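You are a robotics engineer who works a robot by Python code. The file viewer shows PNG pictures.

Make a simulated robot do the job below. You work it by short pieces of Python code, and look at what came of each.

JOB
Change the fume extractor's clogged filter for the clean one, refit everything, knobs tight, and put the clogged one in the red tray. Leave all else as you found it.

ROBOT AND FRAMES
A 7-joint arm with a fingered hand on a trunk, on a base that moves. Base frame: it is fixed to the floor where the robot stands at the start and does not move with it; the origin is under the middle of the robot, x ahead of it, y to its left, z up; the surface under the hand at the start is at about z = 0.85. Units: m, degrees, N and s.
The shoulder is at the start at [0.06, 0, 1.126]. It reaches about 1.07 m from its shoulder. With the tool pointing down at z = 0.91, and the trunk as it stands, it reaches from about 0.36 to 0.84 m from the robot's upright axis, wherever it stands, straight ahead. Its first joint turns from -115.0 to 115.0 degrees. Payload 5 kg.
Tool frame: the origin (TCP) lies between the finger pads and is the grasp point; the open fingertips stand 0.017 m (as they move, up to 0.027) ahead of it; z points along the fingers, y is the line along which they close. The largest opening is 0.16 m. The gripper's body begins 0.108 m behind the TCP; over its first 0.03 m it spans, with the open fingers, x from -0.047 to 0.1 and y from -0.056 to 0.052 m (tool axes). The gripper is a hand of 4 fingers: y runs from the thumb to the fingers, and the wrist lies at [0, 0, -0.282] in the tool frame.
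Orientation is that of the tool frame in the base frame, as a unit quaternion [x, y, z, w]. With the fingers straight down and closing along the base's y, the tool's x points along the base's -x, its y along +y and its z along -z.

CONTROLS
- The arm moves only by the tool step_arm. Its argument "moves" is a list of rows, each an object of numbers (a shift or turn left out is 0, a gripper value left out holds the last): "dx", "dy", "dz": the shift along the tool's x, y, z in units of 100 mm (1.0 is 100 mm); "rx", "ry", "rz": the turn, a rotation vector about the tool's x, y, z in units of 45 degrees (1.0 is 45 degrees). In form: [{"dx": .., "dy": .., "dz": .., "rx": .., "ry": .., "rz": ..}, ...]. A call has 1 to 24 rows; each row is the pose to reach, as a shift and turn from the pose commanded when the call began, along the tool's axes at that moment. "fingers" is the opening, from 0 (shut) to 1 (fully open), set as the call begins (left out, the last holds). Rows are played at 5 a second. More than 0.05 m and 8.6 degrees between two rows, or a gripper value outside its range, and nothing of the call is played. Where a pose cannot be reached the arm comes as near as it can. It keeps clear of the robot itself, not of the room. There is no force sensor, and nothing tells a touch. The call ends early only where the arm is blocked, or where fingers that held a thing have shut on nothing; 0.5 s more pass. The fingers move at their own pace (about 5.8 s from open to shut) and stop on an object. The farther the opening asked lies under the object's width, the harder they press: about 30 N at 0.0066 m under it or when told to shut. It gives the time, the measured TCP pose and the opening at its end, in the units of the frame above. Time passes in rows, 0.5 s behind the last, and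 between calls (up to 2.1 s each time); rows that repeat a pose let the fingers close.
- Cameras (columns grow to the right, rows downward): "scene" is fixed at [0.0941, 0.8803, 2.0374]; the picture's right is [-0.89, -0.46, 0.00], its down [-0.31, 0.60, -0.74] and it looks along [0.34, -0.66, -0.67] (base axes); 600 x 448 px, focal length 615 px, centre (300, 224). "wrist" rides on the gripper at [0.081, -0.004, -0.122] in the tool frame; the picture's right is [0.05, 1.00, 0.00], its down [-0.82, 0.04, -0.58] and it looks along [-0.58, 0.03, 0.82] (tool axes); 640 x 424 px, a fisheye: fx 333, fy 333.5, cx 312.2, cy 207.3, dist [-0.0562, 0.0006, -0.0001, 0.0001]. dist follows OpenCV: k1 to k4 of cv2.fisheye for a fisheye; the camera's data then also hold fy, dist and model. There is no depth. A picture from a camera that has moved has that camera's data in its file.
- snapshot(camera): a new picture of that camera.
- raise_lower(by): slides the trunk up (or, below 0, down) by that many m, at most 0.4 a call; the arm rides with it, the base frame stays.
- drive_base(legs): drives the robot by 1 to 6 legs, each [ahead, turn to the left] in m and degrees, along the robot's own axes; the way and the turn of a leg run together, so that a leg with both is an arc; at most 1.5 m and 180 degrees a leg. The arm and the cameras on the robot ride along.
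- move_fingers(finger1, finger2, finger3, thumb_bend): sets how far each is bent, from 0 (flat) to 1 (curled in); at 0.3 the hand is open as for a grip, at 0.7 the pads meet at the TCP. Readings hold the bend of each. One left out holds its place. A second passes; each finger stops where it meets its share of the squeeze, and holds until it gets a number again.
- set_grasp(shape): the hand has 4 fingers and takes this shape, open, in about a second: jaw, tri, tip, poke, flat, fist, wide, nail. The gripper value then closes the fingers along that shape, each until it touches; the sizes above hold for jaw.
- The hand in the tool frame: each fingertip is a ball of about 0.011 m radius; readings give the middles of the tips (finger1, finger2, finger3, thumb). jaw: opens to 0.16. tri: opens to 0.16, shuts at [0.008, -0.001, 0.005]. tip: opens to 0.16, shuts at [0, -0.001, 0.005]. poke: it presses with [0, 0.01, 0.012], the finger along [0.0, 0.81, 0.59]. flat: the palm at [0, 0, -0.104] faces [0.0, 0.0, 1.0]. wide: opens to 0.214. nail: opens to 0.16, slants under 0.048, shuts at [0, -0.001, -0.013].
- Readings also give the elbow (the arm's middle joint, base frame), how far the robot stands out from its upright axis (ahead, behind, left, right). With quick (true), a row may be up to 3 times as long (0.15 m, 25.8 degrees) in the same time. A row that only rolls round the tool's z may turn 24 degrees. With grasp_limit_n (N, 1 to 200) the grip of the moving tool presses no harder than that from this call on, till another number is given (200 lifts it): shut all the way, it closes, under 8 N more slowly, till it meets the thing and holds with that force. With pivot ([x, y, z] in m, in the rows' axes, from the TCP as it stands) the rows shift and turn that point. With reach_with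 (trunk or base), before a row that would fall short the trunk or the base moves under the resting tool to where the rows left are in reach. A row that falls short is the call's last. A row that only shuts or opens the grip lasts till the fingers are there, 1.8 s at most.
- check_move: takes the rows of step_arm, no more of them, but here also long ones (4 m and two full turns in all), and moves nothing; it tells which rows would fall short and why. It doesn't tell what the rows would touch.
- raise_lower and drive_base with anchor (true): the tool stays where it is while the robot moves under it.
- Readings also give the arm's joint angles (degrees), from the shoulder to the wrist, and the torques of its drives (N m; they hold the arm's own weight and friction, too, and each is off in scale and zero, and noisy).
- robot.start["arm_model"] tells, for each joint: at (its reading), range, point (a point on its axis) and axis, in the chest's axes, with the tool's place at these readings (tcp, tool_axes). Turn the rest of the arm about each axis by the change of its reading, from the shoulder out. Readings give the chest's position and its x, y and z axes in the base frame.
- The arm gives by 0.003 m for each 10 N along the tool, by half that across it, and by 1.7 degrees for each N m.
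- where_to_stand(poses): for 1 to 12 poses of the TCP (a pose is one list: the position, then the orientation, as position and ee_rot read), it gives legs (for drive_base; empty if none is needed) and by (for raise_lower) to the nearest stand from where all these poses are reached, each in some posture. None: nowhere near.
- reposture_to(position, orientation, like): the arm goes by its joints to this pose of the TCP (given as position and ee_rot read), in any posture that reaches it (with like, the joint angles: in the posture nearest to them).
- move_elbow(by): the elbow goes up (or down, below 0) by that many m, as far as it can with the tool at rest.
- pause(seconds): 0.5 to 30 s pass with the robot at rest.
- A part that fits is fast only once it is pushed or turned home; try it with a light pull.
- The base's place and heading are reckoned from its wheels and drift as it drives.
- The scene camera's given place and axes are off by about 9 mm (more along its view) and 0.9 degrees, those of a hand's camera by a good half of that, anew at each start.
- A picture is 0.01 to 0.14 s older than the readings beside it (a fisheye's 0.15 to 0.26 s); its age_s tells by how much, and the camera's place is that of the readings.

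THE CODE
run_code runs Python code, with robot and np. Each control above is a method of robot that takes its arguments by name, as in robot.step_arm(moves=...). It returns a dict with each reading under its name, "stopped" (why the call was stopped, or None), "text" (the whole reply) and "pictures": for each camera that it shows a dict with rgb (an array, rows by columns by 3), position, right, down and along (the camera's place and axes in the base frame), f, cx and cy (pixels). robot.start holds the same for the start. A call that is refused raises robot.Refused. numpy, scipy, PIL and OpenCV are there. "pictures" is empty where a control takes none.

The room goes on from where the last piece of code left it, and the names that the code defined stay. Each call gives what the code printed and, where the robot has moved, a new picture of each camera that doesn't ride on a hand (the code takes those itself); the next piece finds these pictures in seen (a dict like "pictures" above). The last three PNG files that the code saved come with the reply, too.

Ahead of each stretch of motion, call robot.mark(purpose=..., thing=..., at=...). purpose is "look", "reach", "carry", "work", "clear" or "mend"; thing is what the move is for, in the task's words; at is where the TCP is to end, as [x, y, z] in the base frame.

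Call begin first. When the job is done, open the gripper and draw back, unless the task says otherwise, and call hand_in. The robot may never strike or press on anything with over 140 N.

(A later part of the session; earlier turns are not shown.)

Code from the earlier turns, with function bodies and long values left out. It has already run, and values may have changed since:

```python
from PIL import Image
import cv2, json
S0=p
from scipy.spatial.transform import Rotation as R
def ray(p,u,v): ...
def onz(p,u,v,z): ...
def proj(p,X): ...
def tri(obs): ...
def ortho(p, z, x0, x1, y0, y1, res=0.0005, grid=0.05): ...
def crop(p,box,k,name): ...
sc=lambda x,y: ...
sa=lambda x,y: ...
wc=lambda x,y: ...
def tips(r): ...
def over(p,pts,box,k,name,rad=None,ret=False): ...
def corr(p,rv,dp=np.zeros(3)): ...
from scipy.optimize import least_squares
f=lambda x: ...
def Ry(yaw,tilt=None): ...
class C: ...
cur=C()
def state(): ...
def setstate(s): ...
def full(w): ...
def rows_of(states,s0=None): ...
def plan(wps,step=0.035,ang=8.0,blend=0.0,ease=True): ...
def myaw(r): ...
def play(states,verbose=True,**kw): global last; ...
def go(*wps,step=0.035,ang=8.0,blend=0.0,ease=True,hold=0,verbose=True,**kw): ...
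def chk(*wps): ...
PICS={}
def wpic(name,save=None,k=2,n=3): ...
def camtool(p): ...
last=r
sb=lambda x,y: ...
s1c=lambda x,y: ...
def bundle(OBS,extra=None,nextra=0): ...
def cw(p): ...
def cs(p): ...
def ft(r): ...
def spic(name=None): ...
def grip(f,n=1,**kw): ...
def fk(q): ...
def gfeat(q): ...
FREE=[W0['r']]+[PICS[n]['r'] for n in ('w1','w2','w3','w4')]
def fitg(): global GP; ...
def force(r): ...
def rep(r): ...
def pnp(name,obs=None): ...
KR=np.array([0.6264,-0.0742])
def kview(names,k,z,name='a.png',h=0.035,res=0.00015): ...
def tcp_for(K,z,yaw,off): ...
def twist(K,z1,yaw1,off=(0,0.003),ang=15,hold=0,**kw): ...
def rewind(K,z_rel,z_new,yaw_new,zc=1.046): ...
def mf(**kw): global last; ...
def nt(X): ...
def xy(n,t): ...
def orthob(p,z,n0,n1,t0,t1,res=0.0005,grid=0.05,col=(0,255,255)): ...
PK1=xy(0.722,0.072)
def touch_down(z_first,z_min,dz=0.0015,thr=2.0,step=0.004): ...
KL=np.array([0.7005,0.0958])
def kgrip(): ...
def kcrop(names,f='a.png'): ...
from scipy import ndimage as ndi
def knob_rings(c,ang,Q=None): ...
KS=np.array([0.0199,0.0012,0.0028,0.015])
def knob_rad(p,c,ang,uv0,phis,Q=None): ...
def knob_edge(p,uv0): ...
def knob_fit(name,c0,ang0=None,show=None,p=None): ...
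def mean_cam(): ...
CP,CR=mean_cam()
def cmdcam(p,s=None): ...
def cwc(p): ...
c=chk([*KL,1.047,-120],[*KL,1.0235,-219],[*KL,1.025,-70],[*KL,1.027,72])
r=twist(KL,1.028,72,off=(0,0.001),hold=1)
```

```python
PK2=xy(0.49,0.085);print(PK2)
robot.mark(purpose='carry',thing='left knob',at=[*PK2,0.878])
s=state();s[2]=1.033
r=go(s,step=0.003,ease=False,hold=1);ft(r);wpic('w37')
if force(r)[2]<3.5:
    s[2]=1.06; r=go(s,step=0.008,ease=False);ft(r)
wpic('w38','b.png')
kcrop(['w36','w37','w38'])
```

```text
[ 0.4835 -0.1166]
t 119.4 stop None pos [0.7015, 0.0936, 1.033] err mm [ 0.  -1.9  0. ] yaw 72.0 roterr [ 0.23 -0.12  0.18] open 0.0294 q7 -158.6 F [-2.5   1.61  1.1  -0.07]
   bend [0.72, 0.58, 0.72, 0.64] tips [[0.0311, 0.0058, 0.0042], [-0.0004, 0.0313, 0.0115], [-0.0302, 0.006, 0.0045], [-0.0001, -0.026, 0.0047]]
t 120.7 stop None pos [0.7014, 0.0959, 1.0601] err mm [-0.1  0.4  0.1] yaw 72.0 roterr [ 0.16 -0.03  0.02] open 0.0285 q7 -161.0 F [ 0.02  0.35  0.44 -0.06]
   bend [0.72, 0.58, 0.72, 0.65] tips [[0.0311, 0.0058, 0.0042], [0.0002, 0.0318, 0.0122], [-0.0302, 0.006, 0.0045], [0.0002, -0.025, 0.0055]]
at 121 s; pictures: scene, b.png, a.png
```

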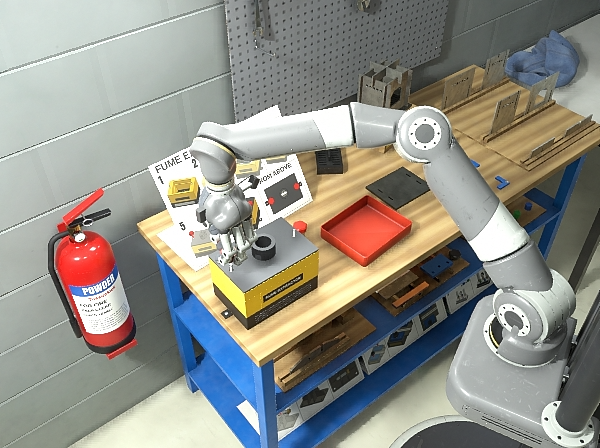

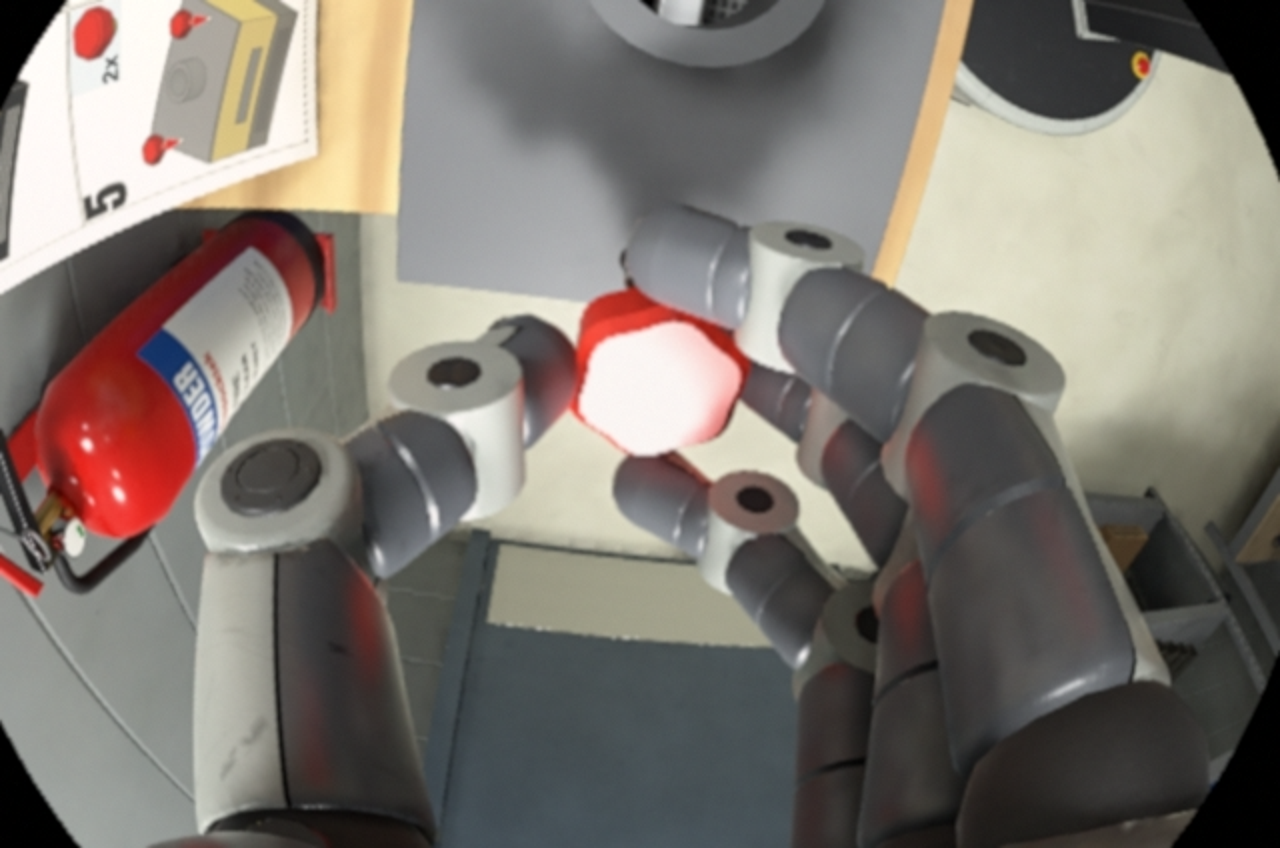

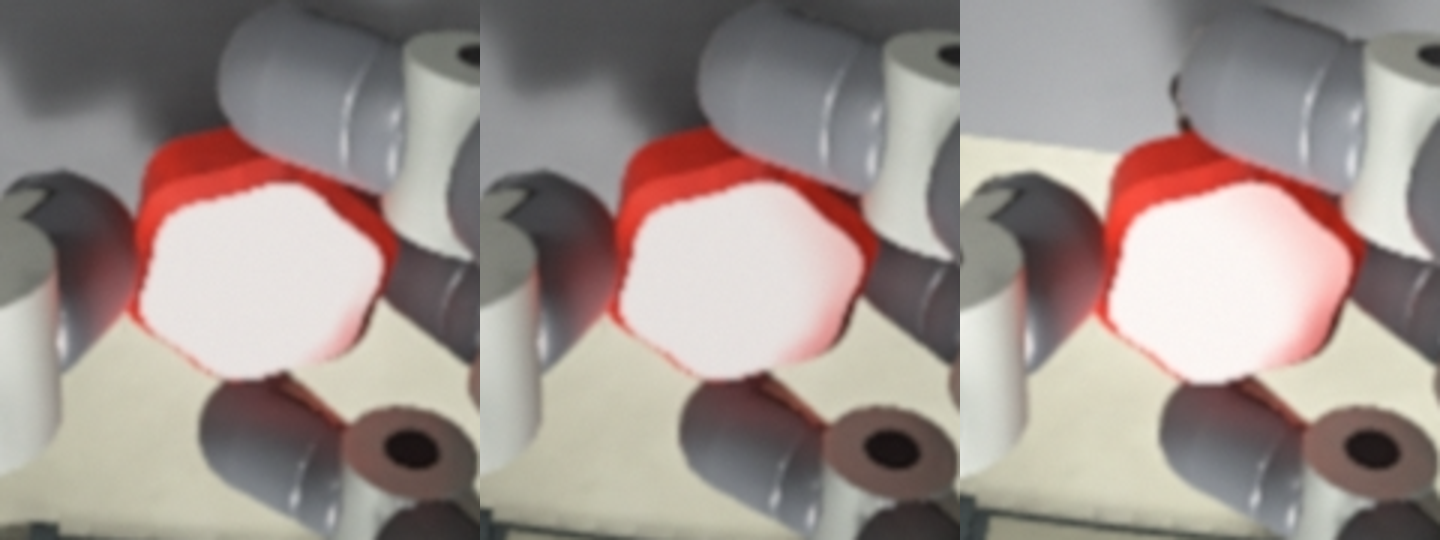

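```python
FREE.append(PICS['w38']['r']);fitg()
PK2=xy(0.495,0.085)
c=chk([*PK2,1.06,40],[*PK2,0.877,40]); assert 'every row' in c['text']
r=go([*(KL*.9+PK2*.1),1.082,68],[*PK2,1.07,40],[*PK2,0.886,40],step=0.026,blend=1.2,hold=1);ft(r)
p=wpic('w39','a.png'); assert not r['stopped']
FREE.append(p['r']);fitg()
print(touch_down(0.8775,0.872));ft(last)
p=wpic('w40','b.png')
```

```text
every row is in reach
fingertips at the last pose, as now bent (base frame): [[0.462, -0.133, 0.873], [0.468, -0.094, 0.866], [0.507, -0.095, 0.874], [0.504, -0.138, 0.873]]
t 125.3 stop None pos [0.4872, -0.1175, 0.8835] err mm [-0.8  1.1 -2.5] yaw 40.0 roterr [-0.04  0.11  0.13] open 0.0284 q7 -121.4 F [-0.31 -0.34 -0.44 -0.02]
   bend [0.72, 0.58, 0.72, 0.65] tips [[0.0311, 0.0058, 0.0042], [0.0002, 0.0318, 0.0122], [-0.0302, 0.006, 0.0045], [0.0002, -0.025, 0.0055]]
t 126.1 stop None pos [0.4887, -0.1183, 0.8801] err mm [0.7 0.3 2.6] yaw 40.0 roterr [0.11 0.04 0.13] open 0.0278 q7 -121.0 F [ 0.58 -0.26 -5.26  0.01]
True
   bend [0.72, 0.58, 0.72, 0.65] tips [[0.0311, 0.0058, 0.0042], [0.0002, 0.0318, 0.0122], [-0.0302, 0.006, 0.0045], [0.0001, -0.0236, 0.0041]]
at 126 s; pictures: scene, a.png, b.png
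```

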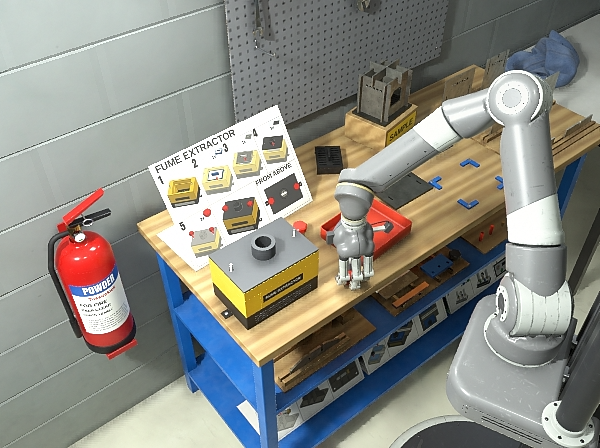

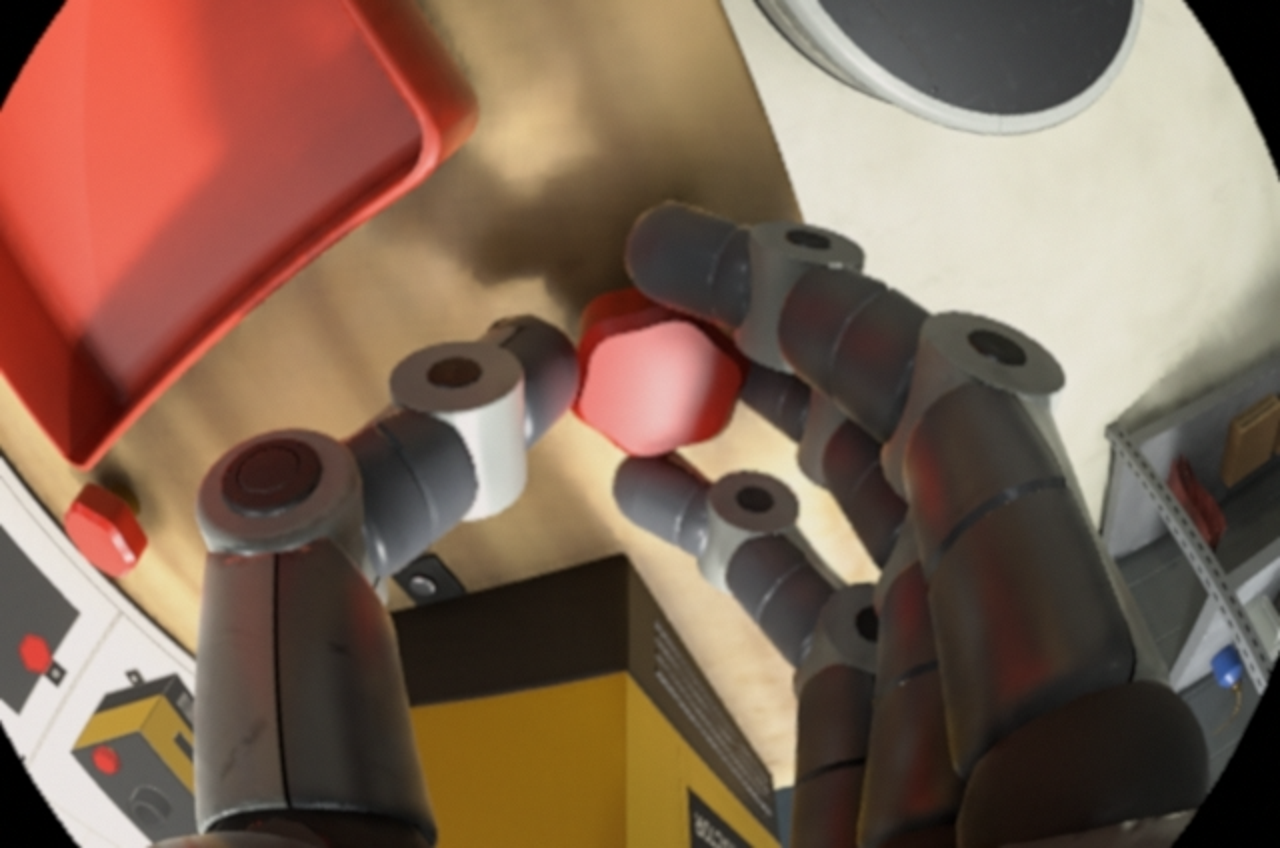

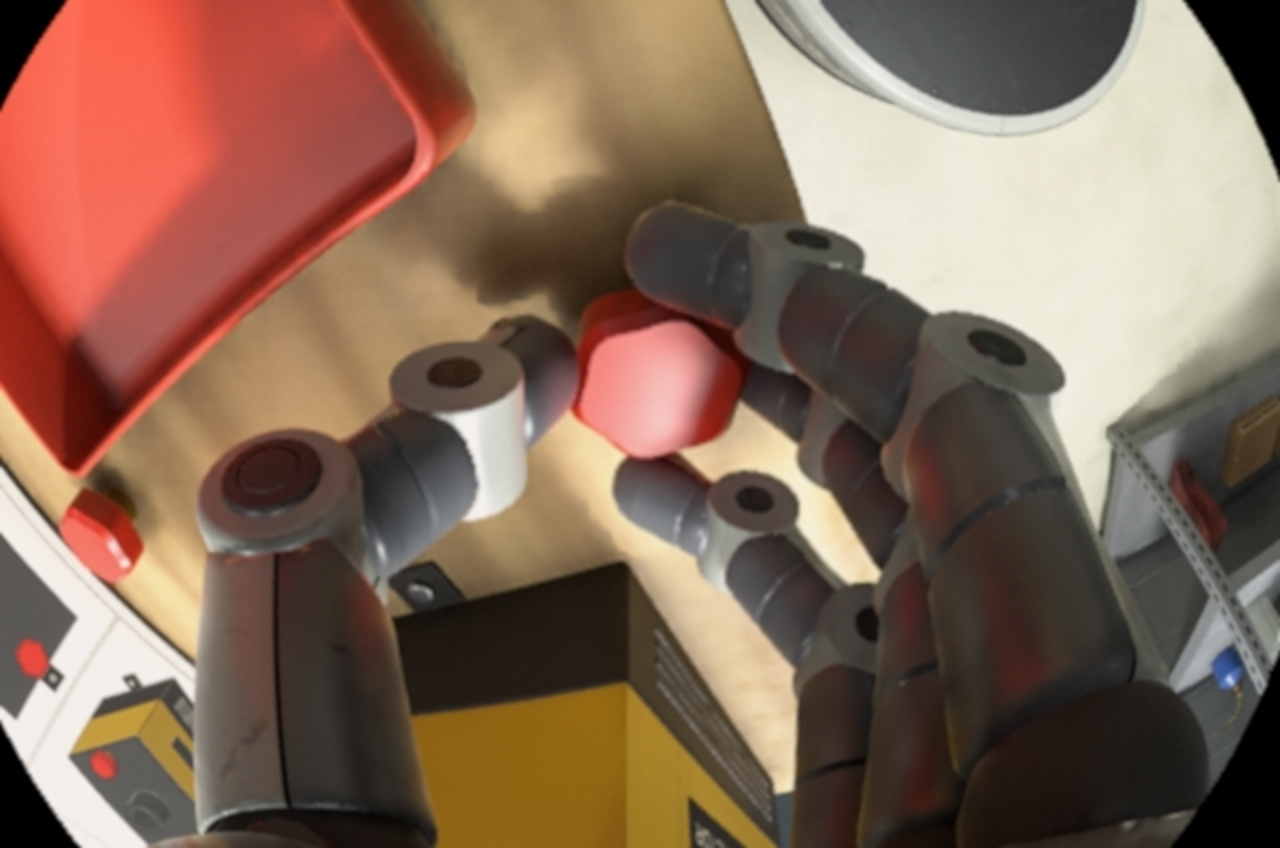

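```python
robot.mark(purpose='clear',thing='left knob',at=[*PK2,0.8775])
r=mf(finger1=0.58,finger3=0.58)
r=grip(0.36)
p=wpic('w41','b.png');FREE.append(p['r']);fitg()
K2,A2=knob_fit('w41',[*PK2,0.879],p=cwc(p));knob_fit('w41',[*PK2,0.879])
K1,A1=knob_fit('w25',[*PK1,0.879],p=cwc(PICS['w25']))
CF=xy(0.778,-0.52);HC=xy(0.6043,0.2735)
def pose(x,y,z,yaw): return [x,y,z,*Ry(yaw).as_quat()]
print(robot.where_to_stand(poses=[pose(*CF,0.905,-113.4),pose(*CF,0.97,-113.4)])['text'])
print(robot.where_to_stand(poses=[pose(*CF,0.905,-113.4),pose(*HC,0.97,-113.4),pose(*KL,1.02,-113.4)])['text'])
Image.fromarray(np.vstack([np.hstack([ortho(q,z,-0.4,0.6,-0.5,0.5,0.002,0.1) for q in (cs(S0),cw(PICS['w39']),cw(PICS['w2']))]) for z in (0.2,0.3)])).save('a.png')
```

```text
t 127.4 stop None pos [0.4892, -0.1188, 0.8797] err mm [ 1.2 -0.2  2.2] yaw 40.0 roterr [-0.15  0.07 -0.01] open 0.0576 q7 -120.9 F [-0.97  0.78 -2.95 -0.01]
   bend [0.57, 0.6, 0.59, 0.62] tips [[0.0305, 0.0361, 0.006], [0.0003, 0.0265, 0.0121], [-0.0298, 0.0333, 0.005], [-0.0004, -0.0298, 0.005]]
t 128.8 stop None pos [0.4892, -0.1182, 0.877] err mm [ 1.2  0.4 -0.5] yaw 40.0 roterr [-0.15  0.07 -0.01] open 0.058 q7 -120.7 F [-0.07 -0.11  0.32 -0.05]
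   bend [0.55, 0.55, 0.55, 0.56] tips [[0.0299, 0.0401, 0.006], [-0.0001, 0.0403, 0.0056], [-0.0304, 0.0389, 0.0072], [0.0005, -0.0419, 0.0041]]
w41 centre [ 0.4918 -0.1165  0.879 ] lobe ang 27.9 rel. hand -12.1 dr px 1.34 med res 0.48 in tool mm [-4.2 -0.8 -1.5]
w41 centre [ 0.4926 -0.116   0.879 ] lobe ang 27.9 rel. hand -12.1 dr px 1.57 med res 0.49 in tool mm [-5.1 -0.9 -1.5]
w25 centre [ 0.6912 -0.2205  0.879 ] lobe ang 46.9 rel. hand 6.9 dr px 1.32 med res 0.35 in tool mm [-0.1  0.1 -3. ]
legs: [[0.0, -90.0], [0.375, 0.0], [0.0, 90.0]]
by: 0.0
legs: [[0.0, -71.6], [0.2372, 0.0], [0.0, 71.6]]
by: 0.1
at 129 s; pictures: scene, b.png, a.png
```

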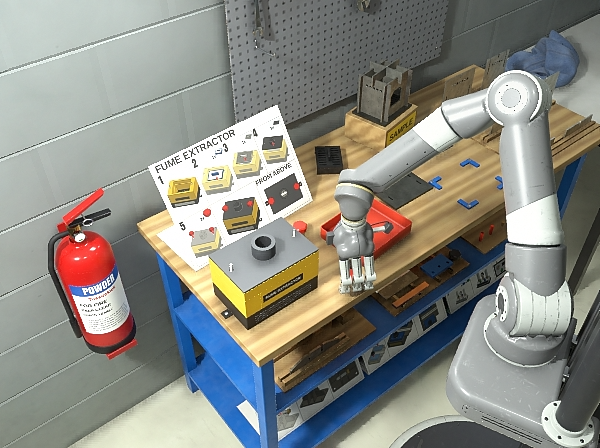

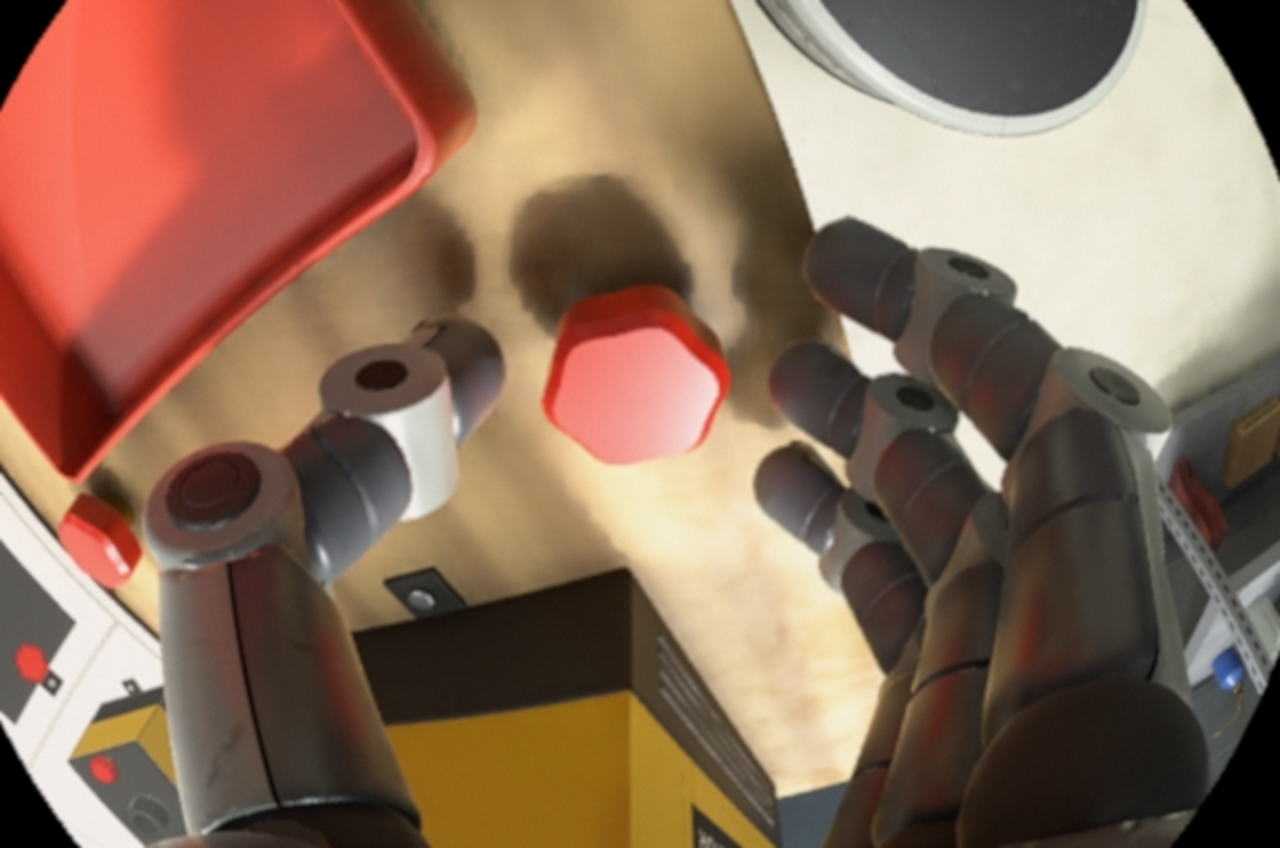

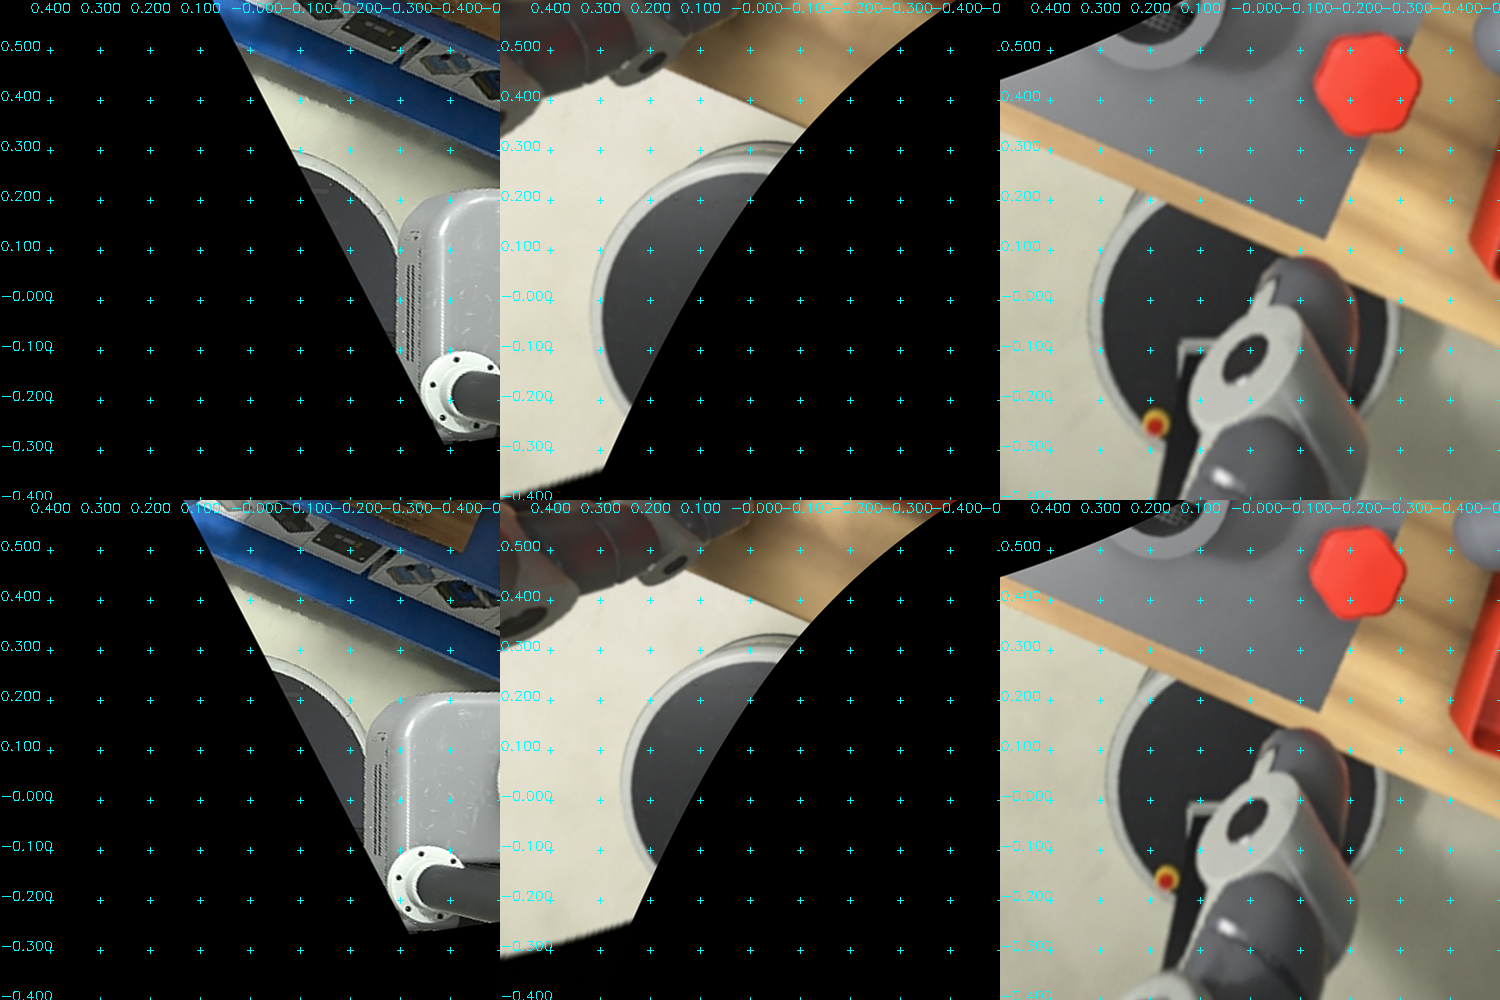

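```python
HC=(KR+KL)/2;print(HC,nt(HC),np.degrees(np.arctan2(*(KL-KR)[::-1]))-90,np.linalg.norm(KL-KR))
YC=-76
robot.mark(purpose='reach',thing='cover',at=[*HC,1.019])
r=go([*PK2,1.05,36],[*(PK2*.6+HC*.4),1.09,-20],[*HC,1.08,YC],[*HC,1.019,YC],step=0.03,ang=16,blend=1.0,quick=True,fingers=0.48)
p=wpic('w42','a.png');FREE.append(p['r']);fitg();ft(r)
```

```text
[0.6634 0.0108] [0.6046 0.2734] -23.551537463032304 0.18544759367541008
t 132.4 stop None pos [0.6664, 0.0093, 1.0183] err mm [ 3.  -1.5 -0.7] yaw -76.0 roterr [ 0.02 -0.16 -0.1 ] open 0.0762 q7 -17.9 F [-0.36 -0.02  0.8   0.06]
   bend [0.51, 0.51, 0.51, 0.51] tips [[0.0297, 0.0476, 0.0059], [-0.0006, 0.0483, 0.0065], [-0.0293, 0.0481, 0.0064], [-0.0001, -0.0501, 0.0046]]
at 132 s; pictures: scene, a.png
```

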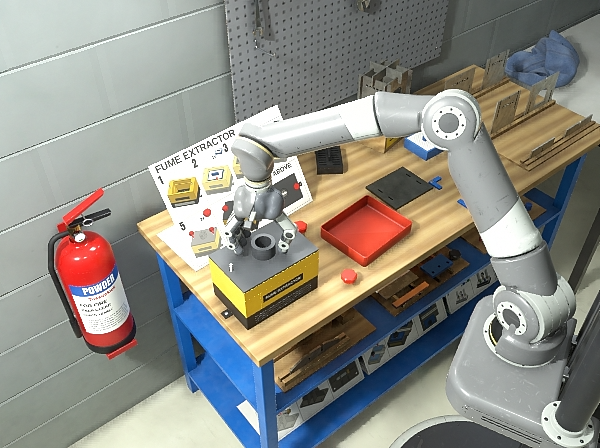

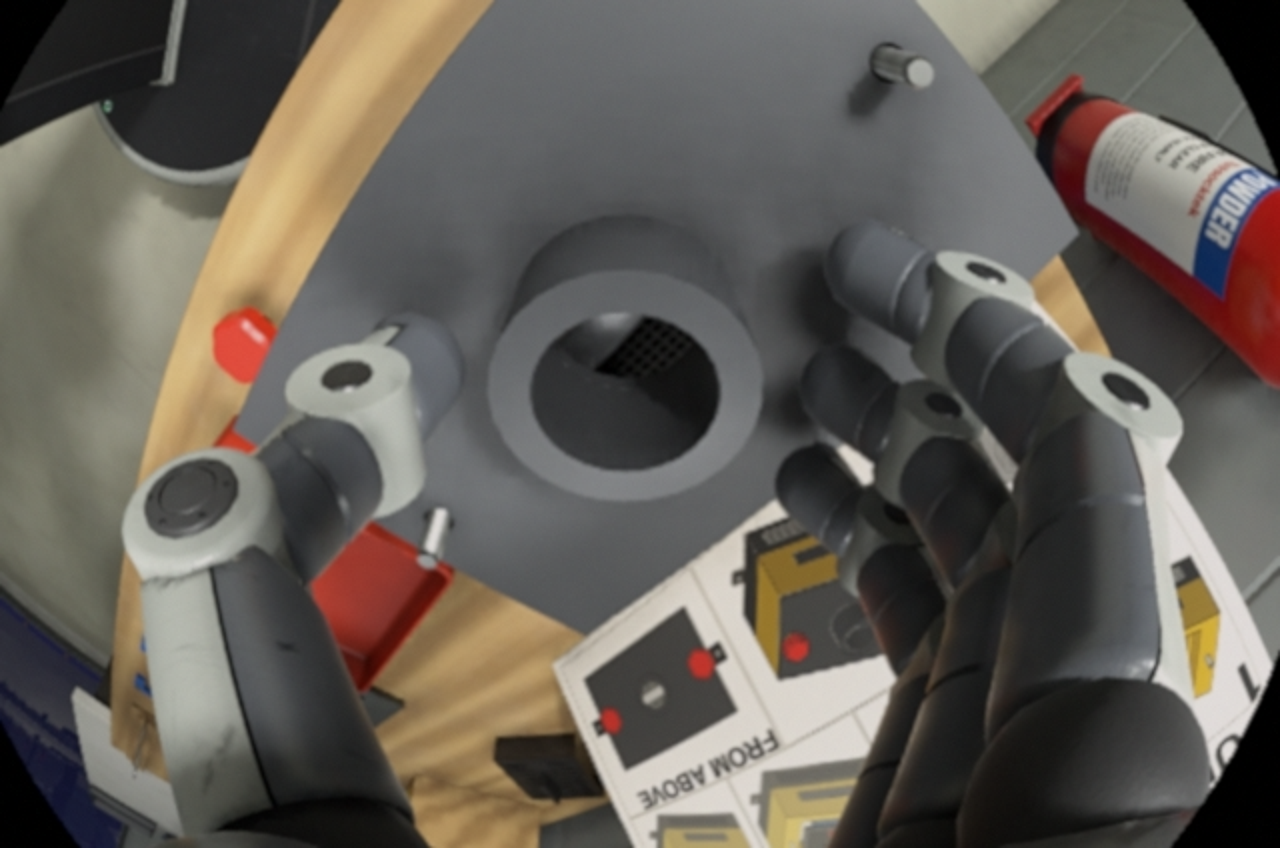

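```python
p=PICS['w42']
def zoom(p,cs_,h=20,k=14): return np.hstack([over(p,None,(int(u-h),int(v-h),int(u+h),int(v+h)),k,None,ret=True) for u,v in cs_])
Image.fromarray(zoom(p,[(450,33),(218,268)],24,14)).save('b.png')
for q in (cw(p),cwc(p)):
    print('holeL',onz(q,*wc(888,62),0.994),'holeR',onz(q,*wc(438,521),0.994),'spig',onz(q,*wc(626,395),1.0275),'FL',onz(q,*wc(1079,235),0.994))
    for z in (1.012,1.016): print(z,onz(q,*wc(921,72),z),onz(q,*wc(427,562),z))
r=grip(0.0)
p=wpic('w43','a.png')
```

```text
holeL [0.6973 0.094  0.994 ] holeR [ 0.6258 -0.0751  0.994 ] spig [0.6619 0.0101 1.0275] FL [0.7723 0.0801 0.994 ]
1.012 [0.6977 0.0941 1.012 ] [ 0.6261 -0.0749  1.012 ]
1.016 [0.6959 0.0937 1.016 ] [ 0.6265 -0.0701  1.016 ]
holeL [0.6954 0.096  0.994 ] holeR [ 0.6236 -0.0746  0.994 ] spig [0.6599 0.0111 1.0275] FL [0.7709 0.0821 0.994 ]
1.012 [0.6959 0.096  1.012 ] [ 0.6239 -0.0747  1.012 ]
1.016 [0.6941 0.0957 1.016 ] [ 0.6243 -0.0698  1.016 ]
t 135.2 stop None pos [0.6664, 0.0095, 1.0182] err mm [ 3.  -1.3 -0.8] yaw -76.0 roterr [ 0.04 -0.32  0.06] open 0.0404 q7 -17.9 F [ 0.44  0.02  1.41 -0.06]
   bend [0.65, 0.58, 0.67, 0.57] tips [[0.0298, 0.0208, 0.0061], [-0.0002, 0.0341, 0.0059], [-0.03, 0.0162, 0.0057], [-0.0003, -0.0393, 0.0035]]
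at 135 s; pictures: scene, b.png, a.png
```

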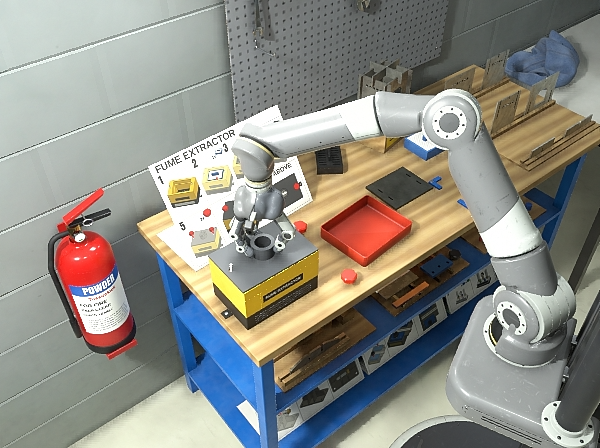

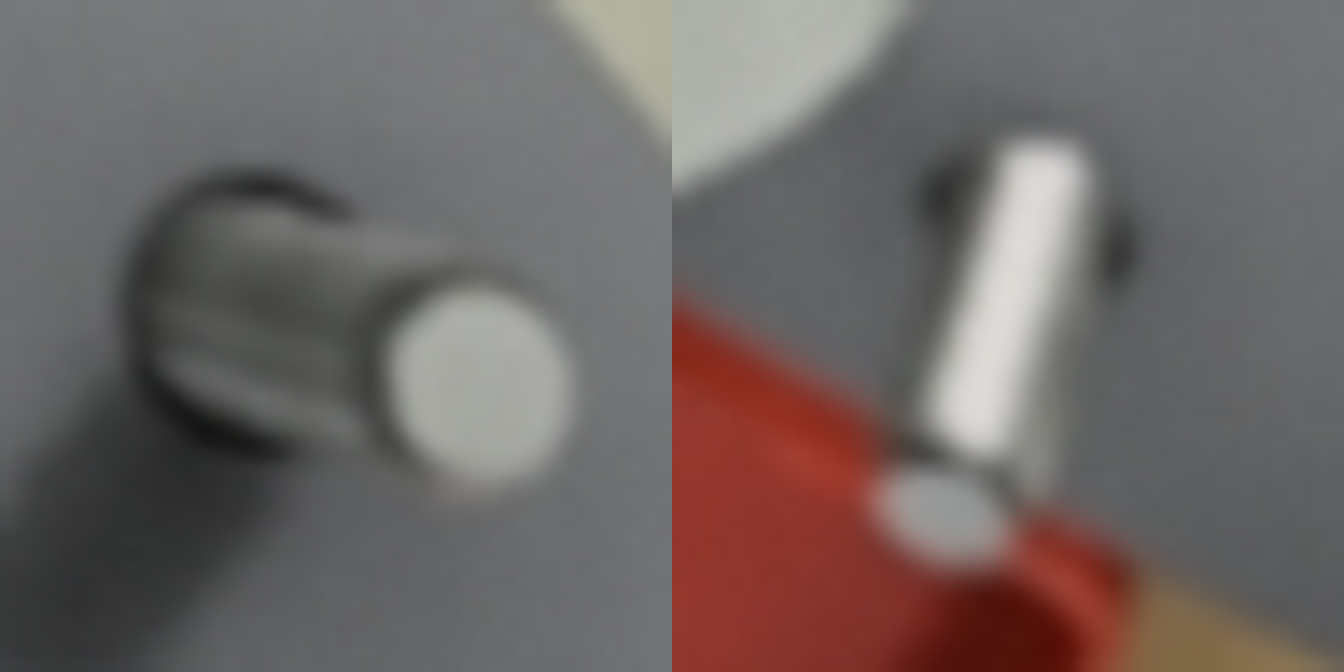

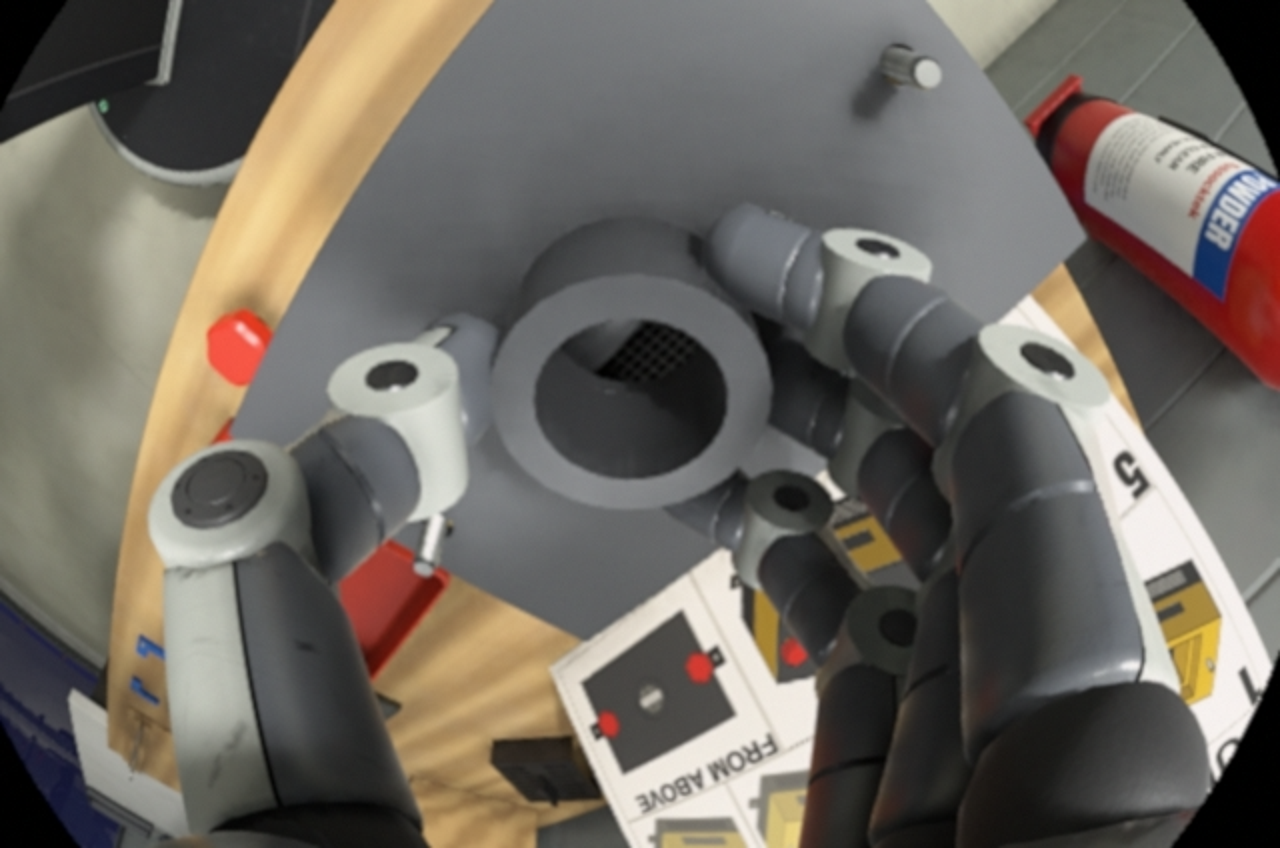

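```python
PCOV=xy(0.567,-0.475);print(PCOV)
chk([*HC,1.06,YC],[*PCOV,1.05,YC],[*PCOV,0.885,YC])
robot.mark(purpose='carry',thing='cover',at=[*PCOV,0.888])
r=go([*HC,1.028,YC],step=0.004,ease=False,hold=1);ft(r);wpic('w44')
if force(r)[2]<12:
    r=go([*HC,1.052,YC],step=0.007,ease=False,hold=1);ft(r)
p=wpic('w45','a.png')
crop(spic(),(195,170,335,310),8,'c.png')
```

```text
[ 0.3317 -0.6611]
every row is in reach
fingertips at the last pose, as now bent (base frame): [[0.345, -0.627, 0.879], [0.366, -0.653, 0.879], [0.355, -0.686, 0.879], [0.294, -0.671, 0.881]]
t 136.2 stop None pos [0.6647, 0.01, 1.029] err mm [ 1.2 -0.8  1. ] yaw -76.0 roterr [ 0.02 -0.16  0.06] open 0.0403 q7 -18.7 F [-0.02 -0.06  2.84  0.03]
   bend [0.65, 0.58, 0.67, 0.57] tips [[0.0298, 0.0208, 0.0061], [-0.0002, 0.0341, 0.0059], [-0.03, 0.0162, 0.0057], [-0.0003, -0.0393, 0.0035]]
t 137.3 stop None pos [0.6645, 0.0108, 1.0525] err mm [1.  0.  0.5] yaw -76.0 roterr [ 0.04 -0.32 -0.03] open 0.0403 q7 -20.8 F [-0.11  0.06  1.72  0.04]
   bend [0.65, 0.58, 0.67, 0.57] tips [[0.0298, 0.0208, 0.0061], [-0.0002, 0.0341, 0.0059], [-0.03, 0.0162, 0.0057], [-0.0003, -0.0393, 0.0035]]
at 137 s; pictures: scene, a.png, c.png
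```

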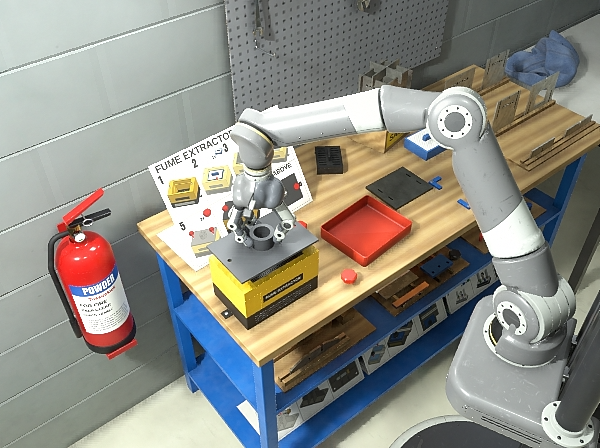

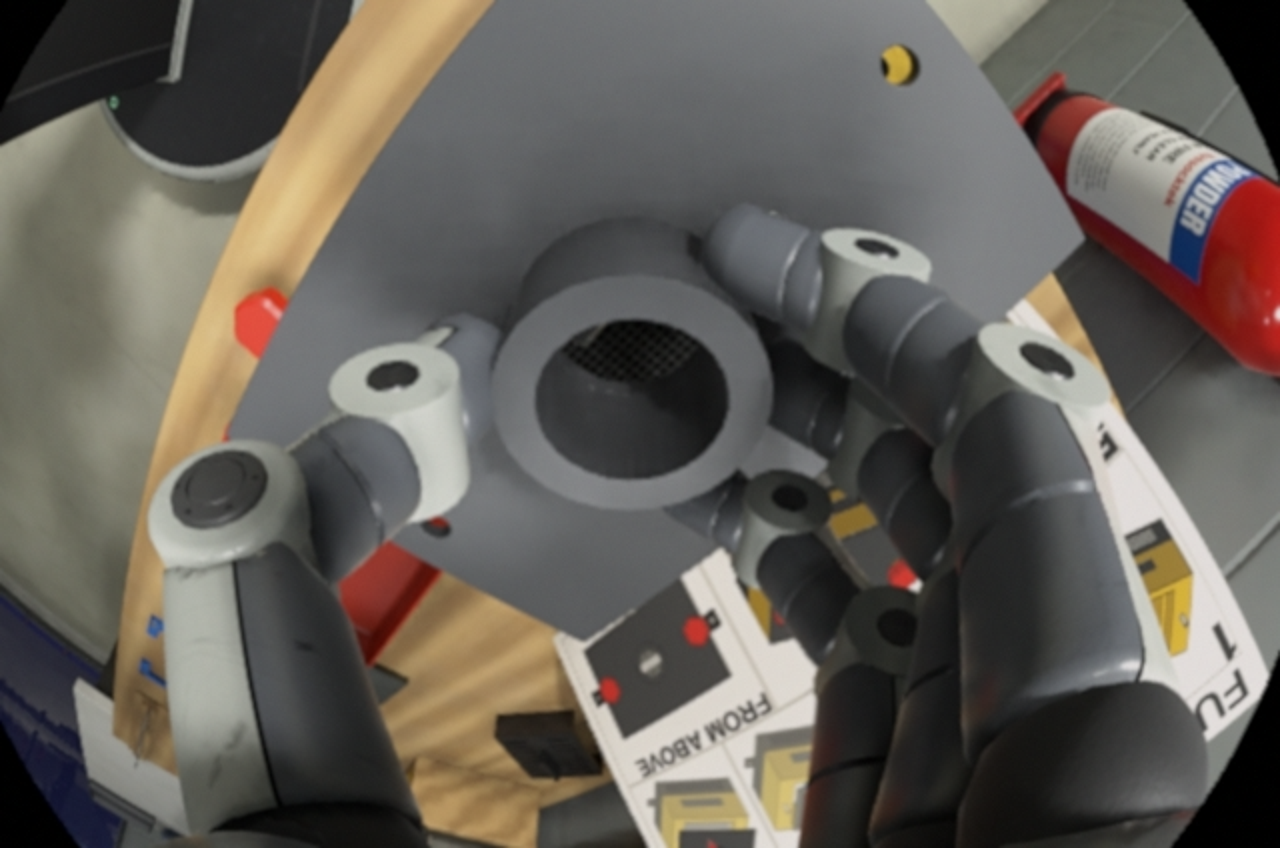

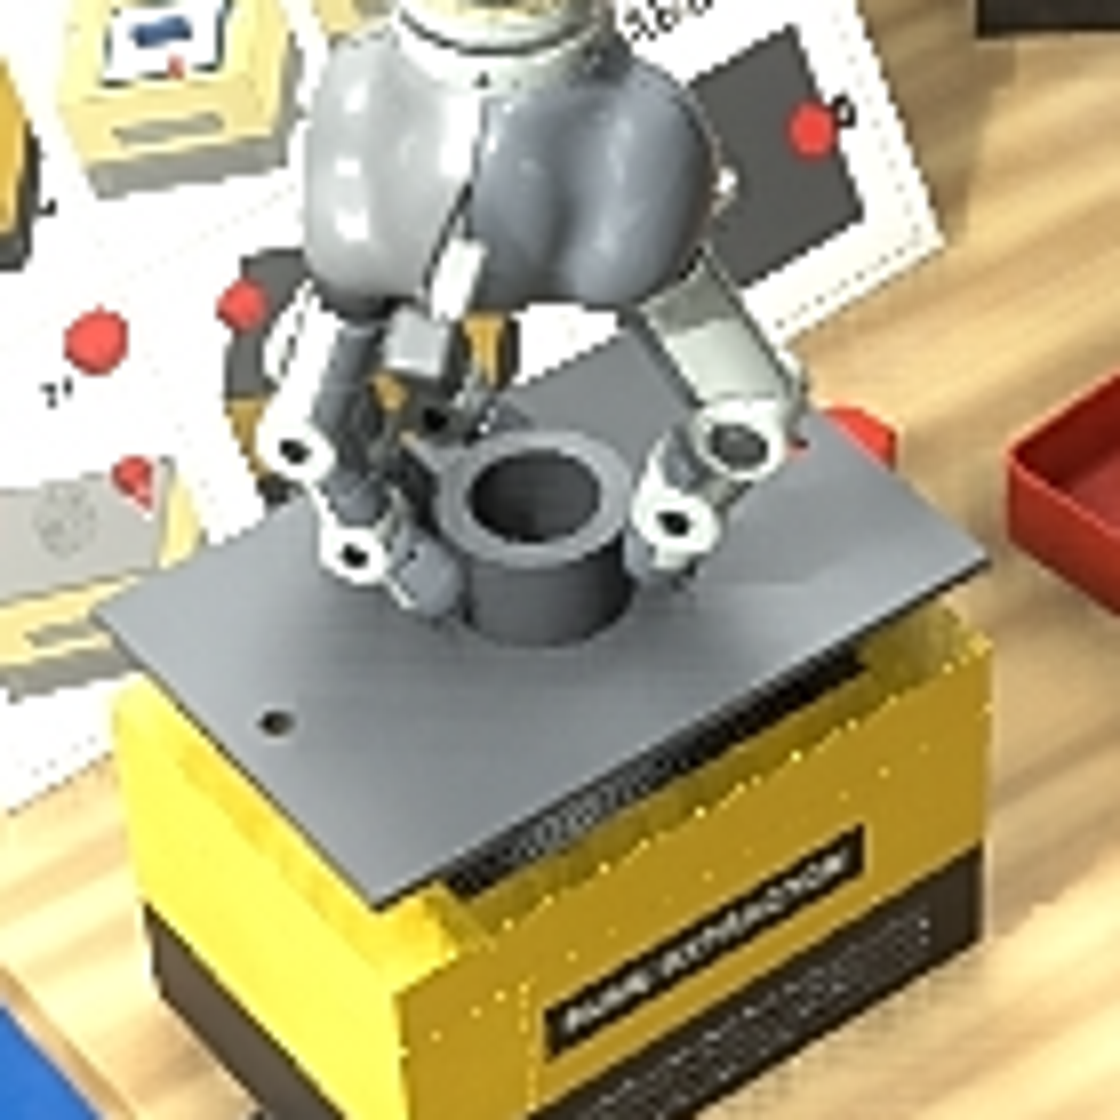

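```python
PCOV=xy(0.502,-0.275);print(PCOV)
c=chk([*HC,1.06,YC],[*PCOV,1.0,YC-90],[*PCOV,0.879,YC-90]);assert 'every row' in c['text']
robot.mark(purpose='carry',thing='cover',at=[*PCOV,0.879])
r=go([*xy(0.56,0.02),1.06,YC-42],[*PCOV,0.99,YC-90],[*PCOV,0.925,YC-90],step=0.034,ang=8,blend=1.2,hold=1);ft(r)
p=wpic('w46','a.png')
s=spic('s46');crop(s,(195,190,335,330),8,'b.png');crop(s,(340,130,520,280),7,'c.png')
```

```text
[ 0.3515 -0.4518]
every row is in reach
fingertips at the last pose, as now bent (base frame): [[0.386, -0.465, 0.873], [0.36, -0.486, 0.873], [0.327, -0.475, 0.873], [0.342, -0.414, 0.875]]
t 142.0 stop None pos [0.3503, -0.4526, 0.9248] err mm [-1.2 -0.8 -0.2] yaw -166.0 roterr [0.1  0.13 0.01] open 0.0403 q7 13.0 F [-0.18  0.37  3.86  0.07]
   bend [0.65, 0.58, 0.67, 0.57] tips [[0.0298, 0.0208, 0.0061], [-0.0002, 0.0341, 0.0059], [-0.03, 0.0162, 0.0057], [-0.0003, -0.0393, 0.0035]]
at 142 s; pictures: scene, a.png, b.png, c.png
```

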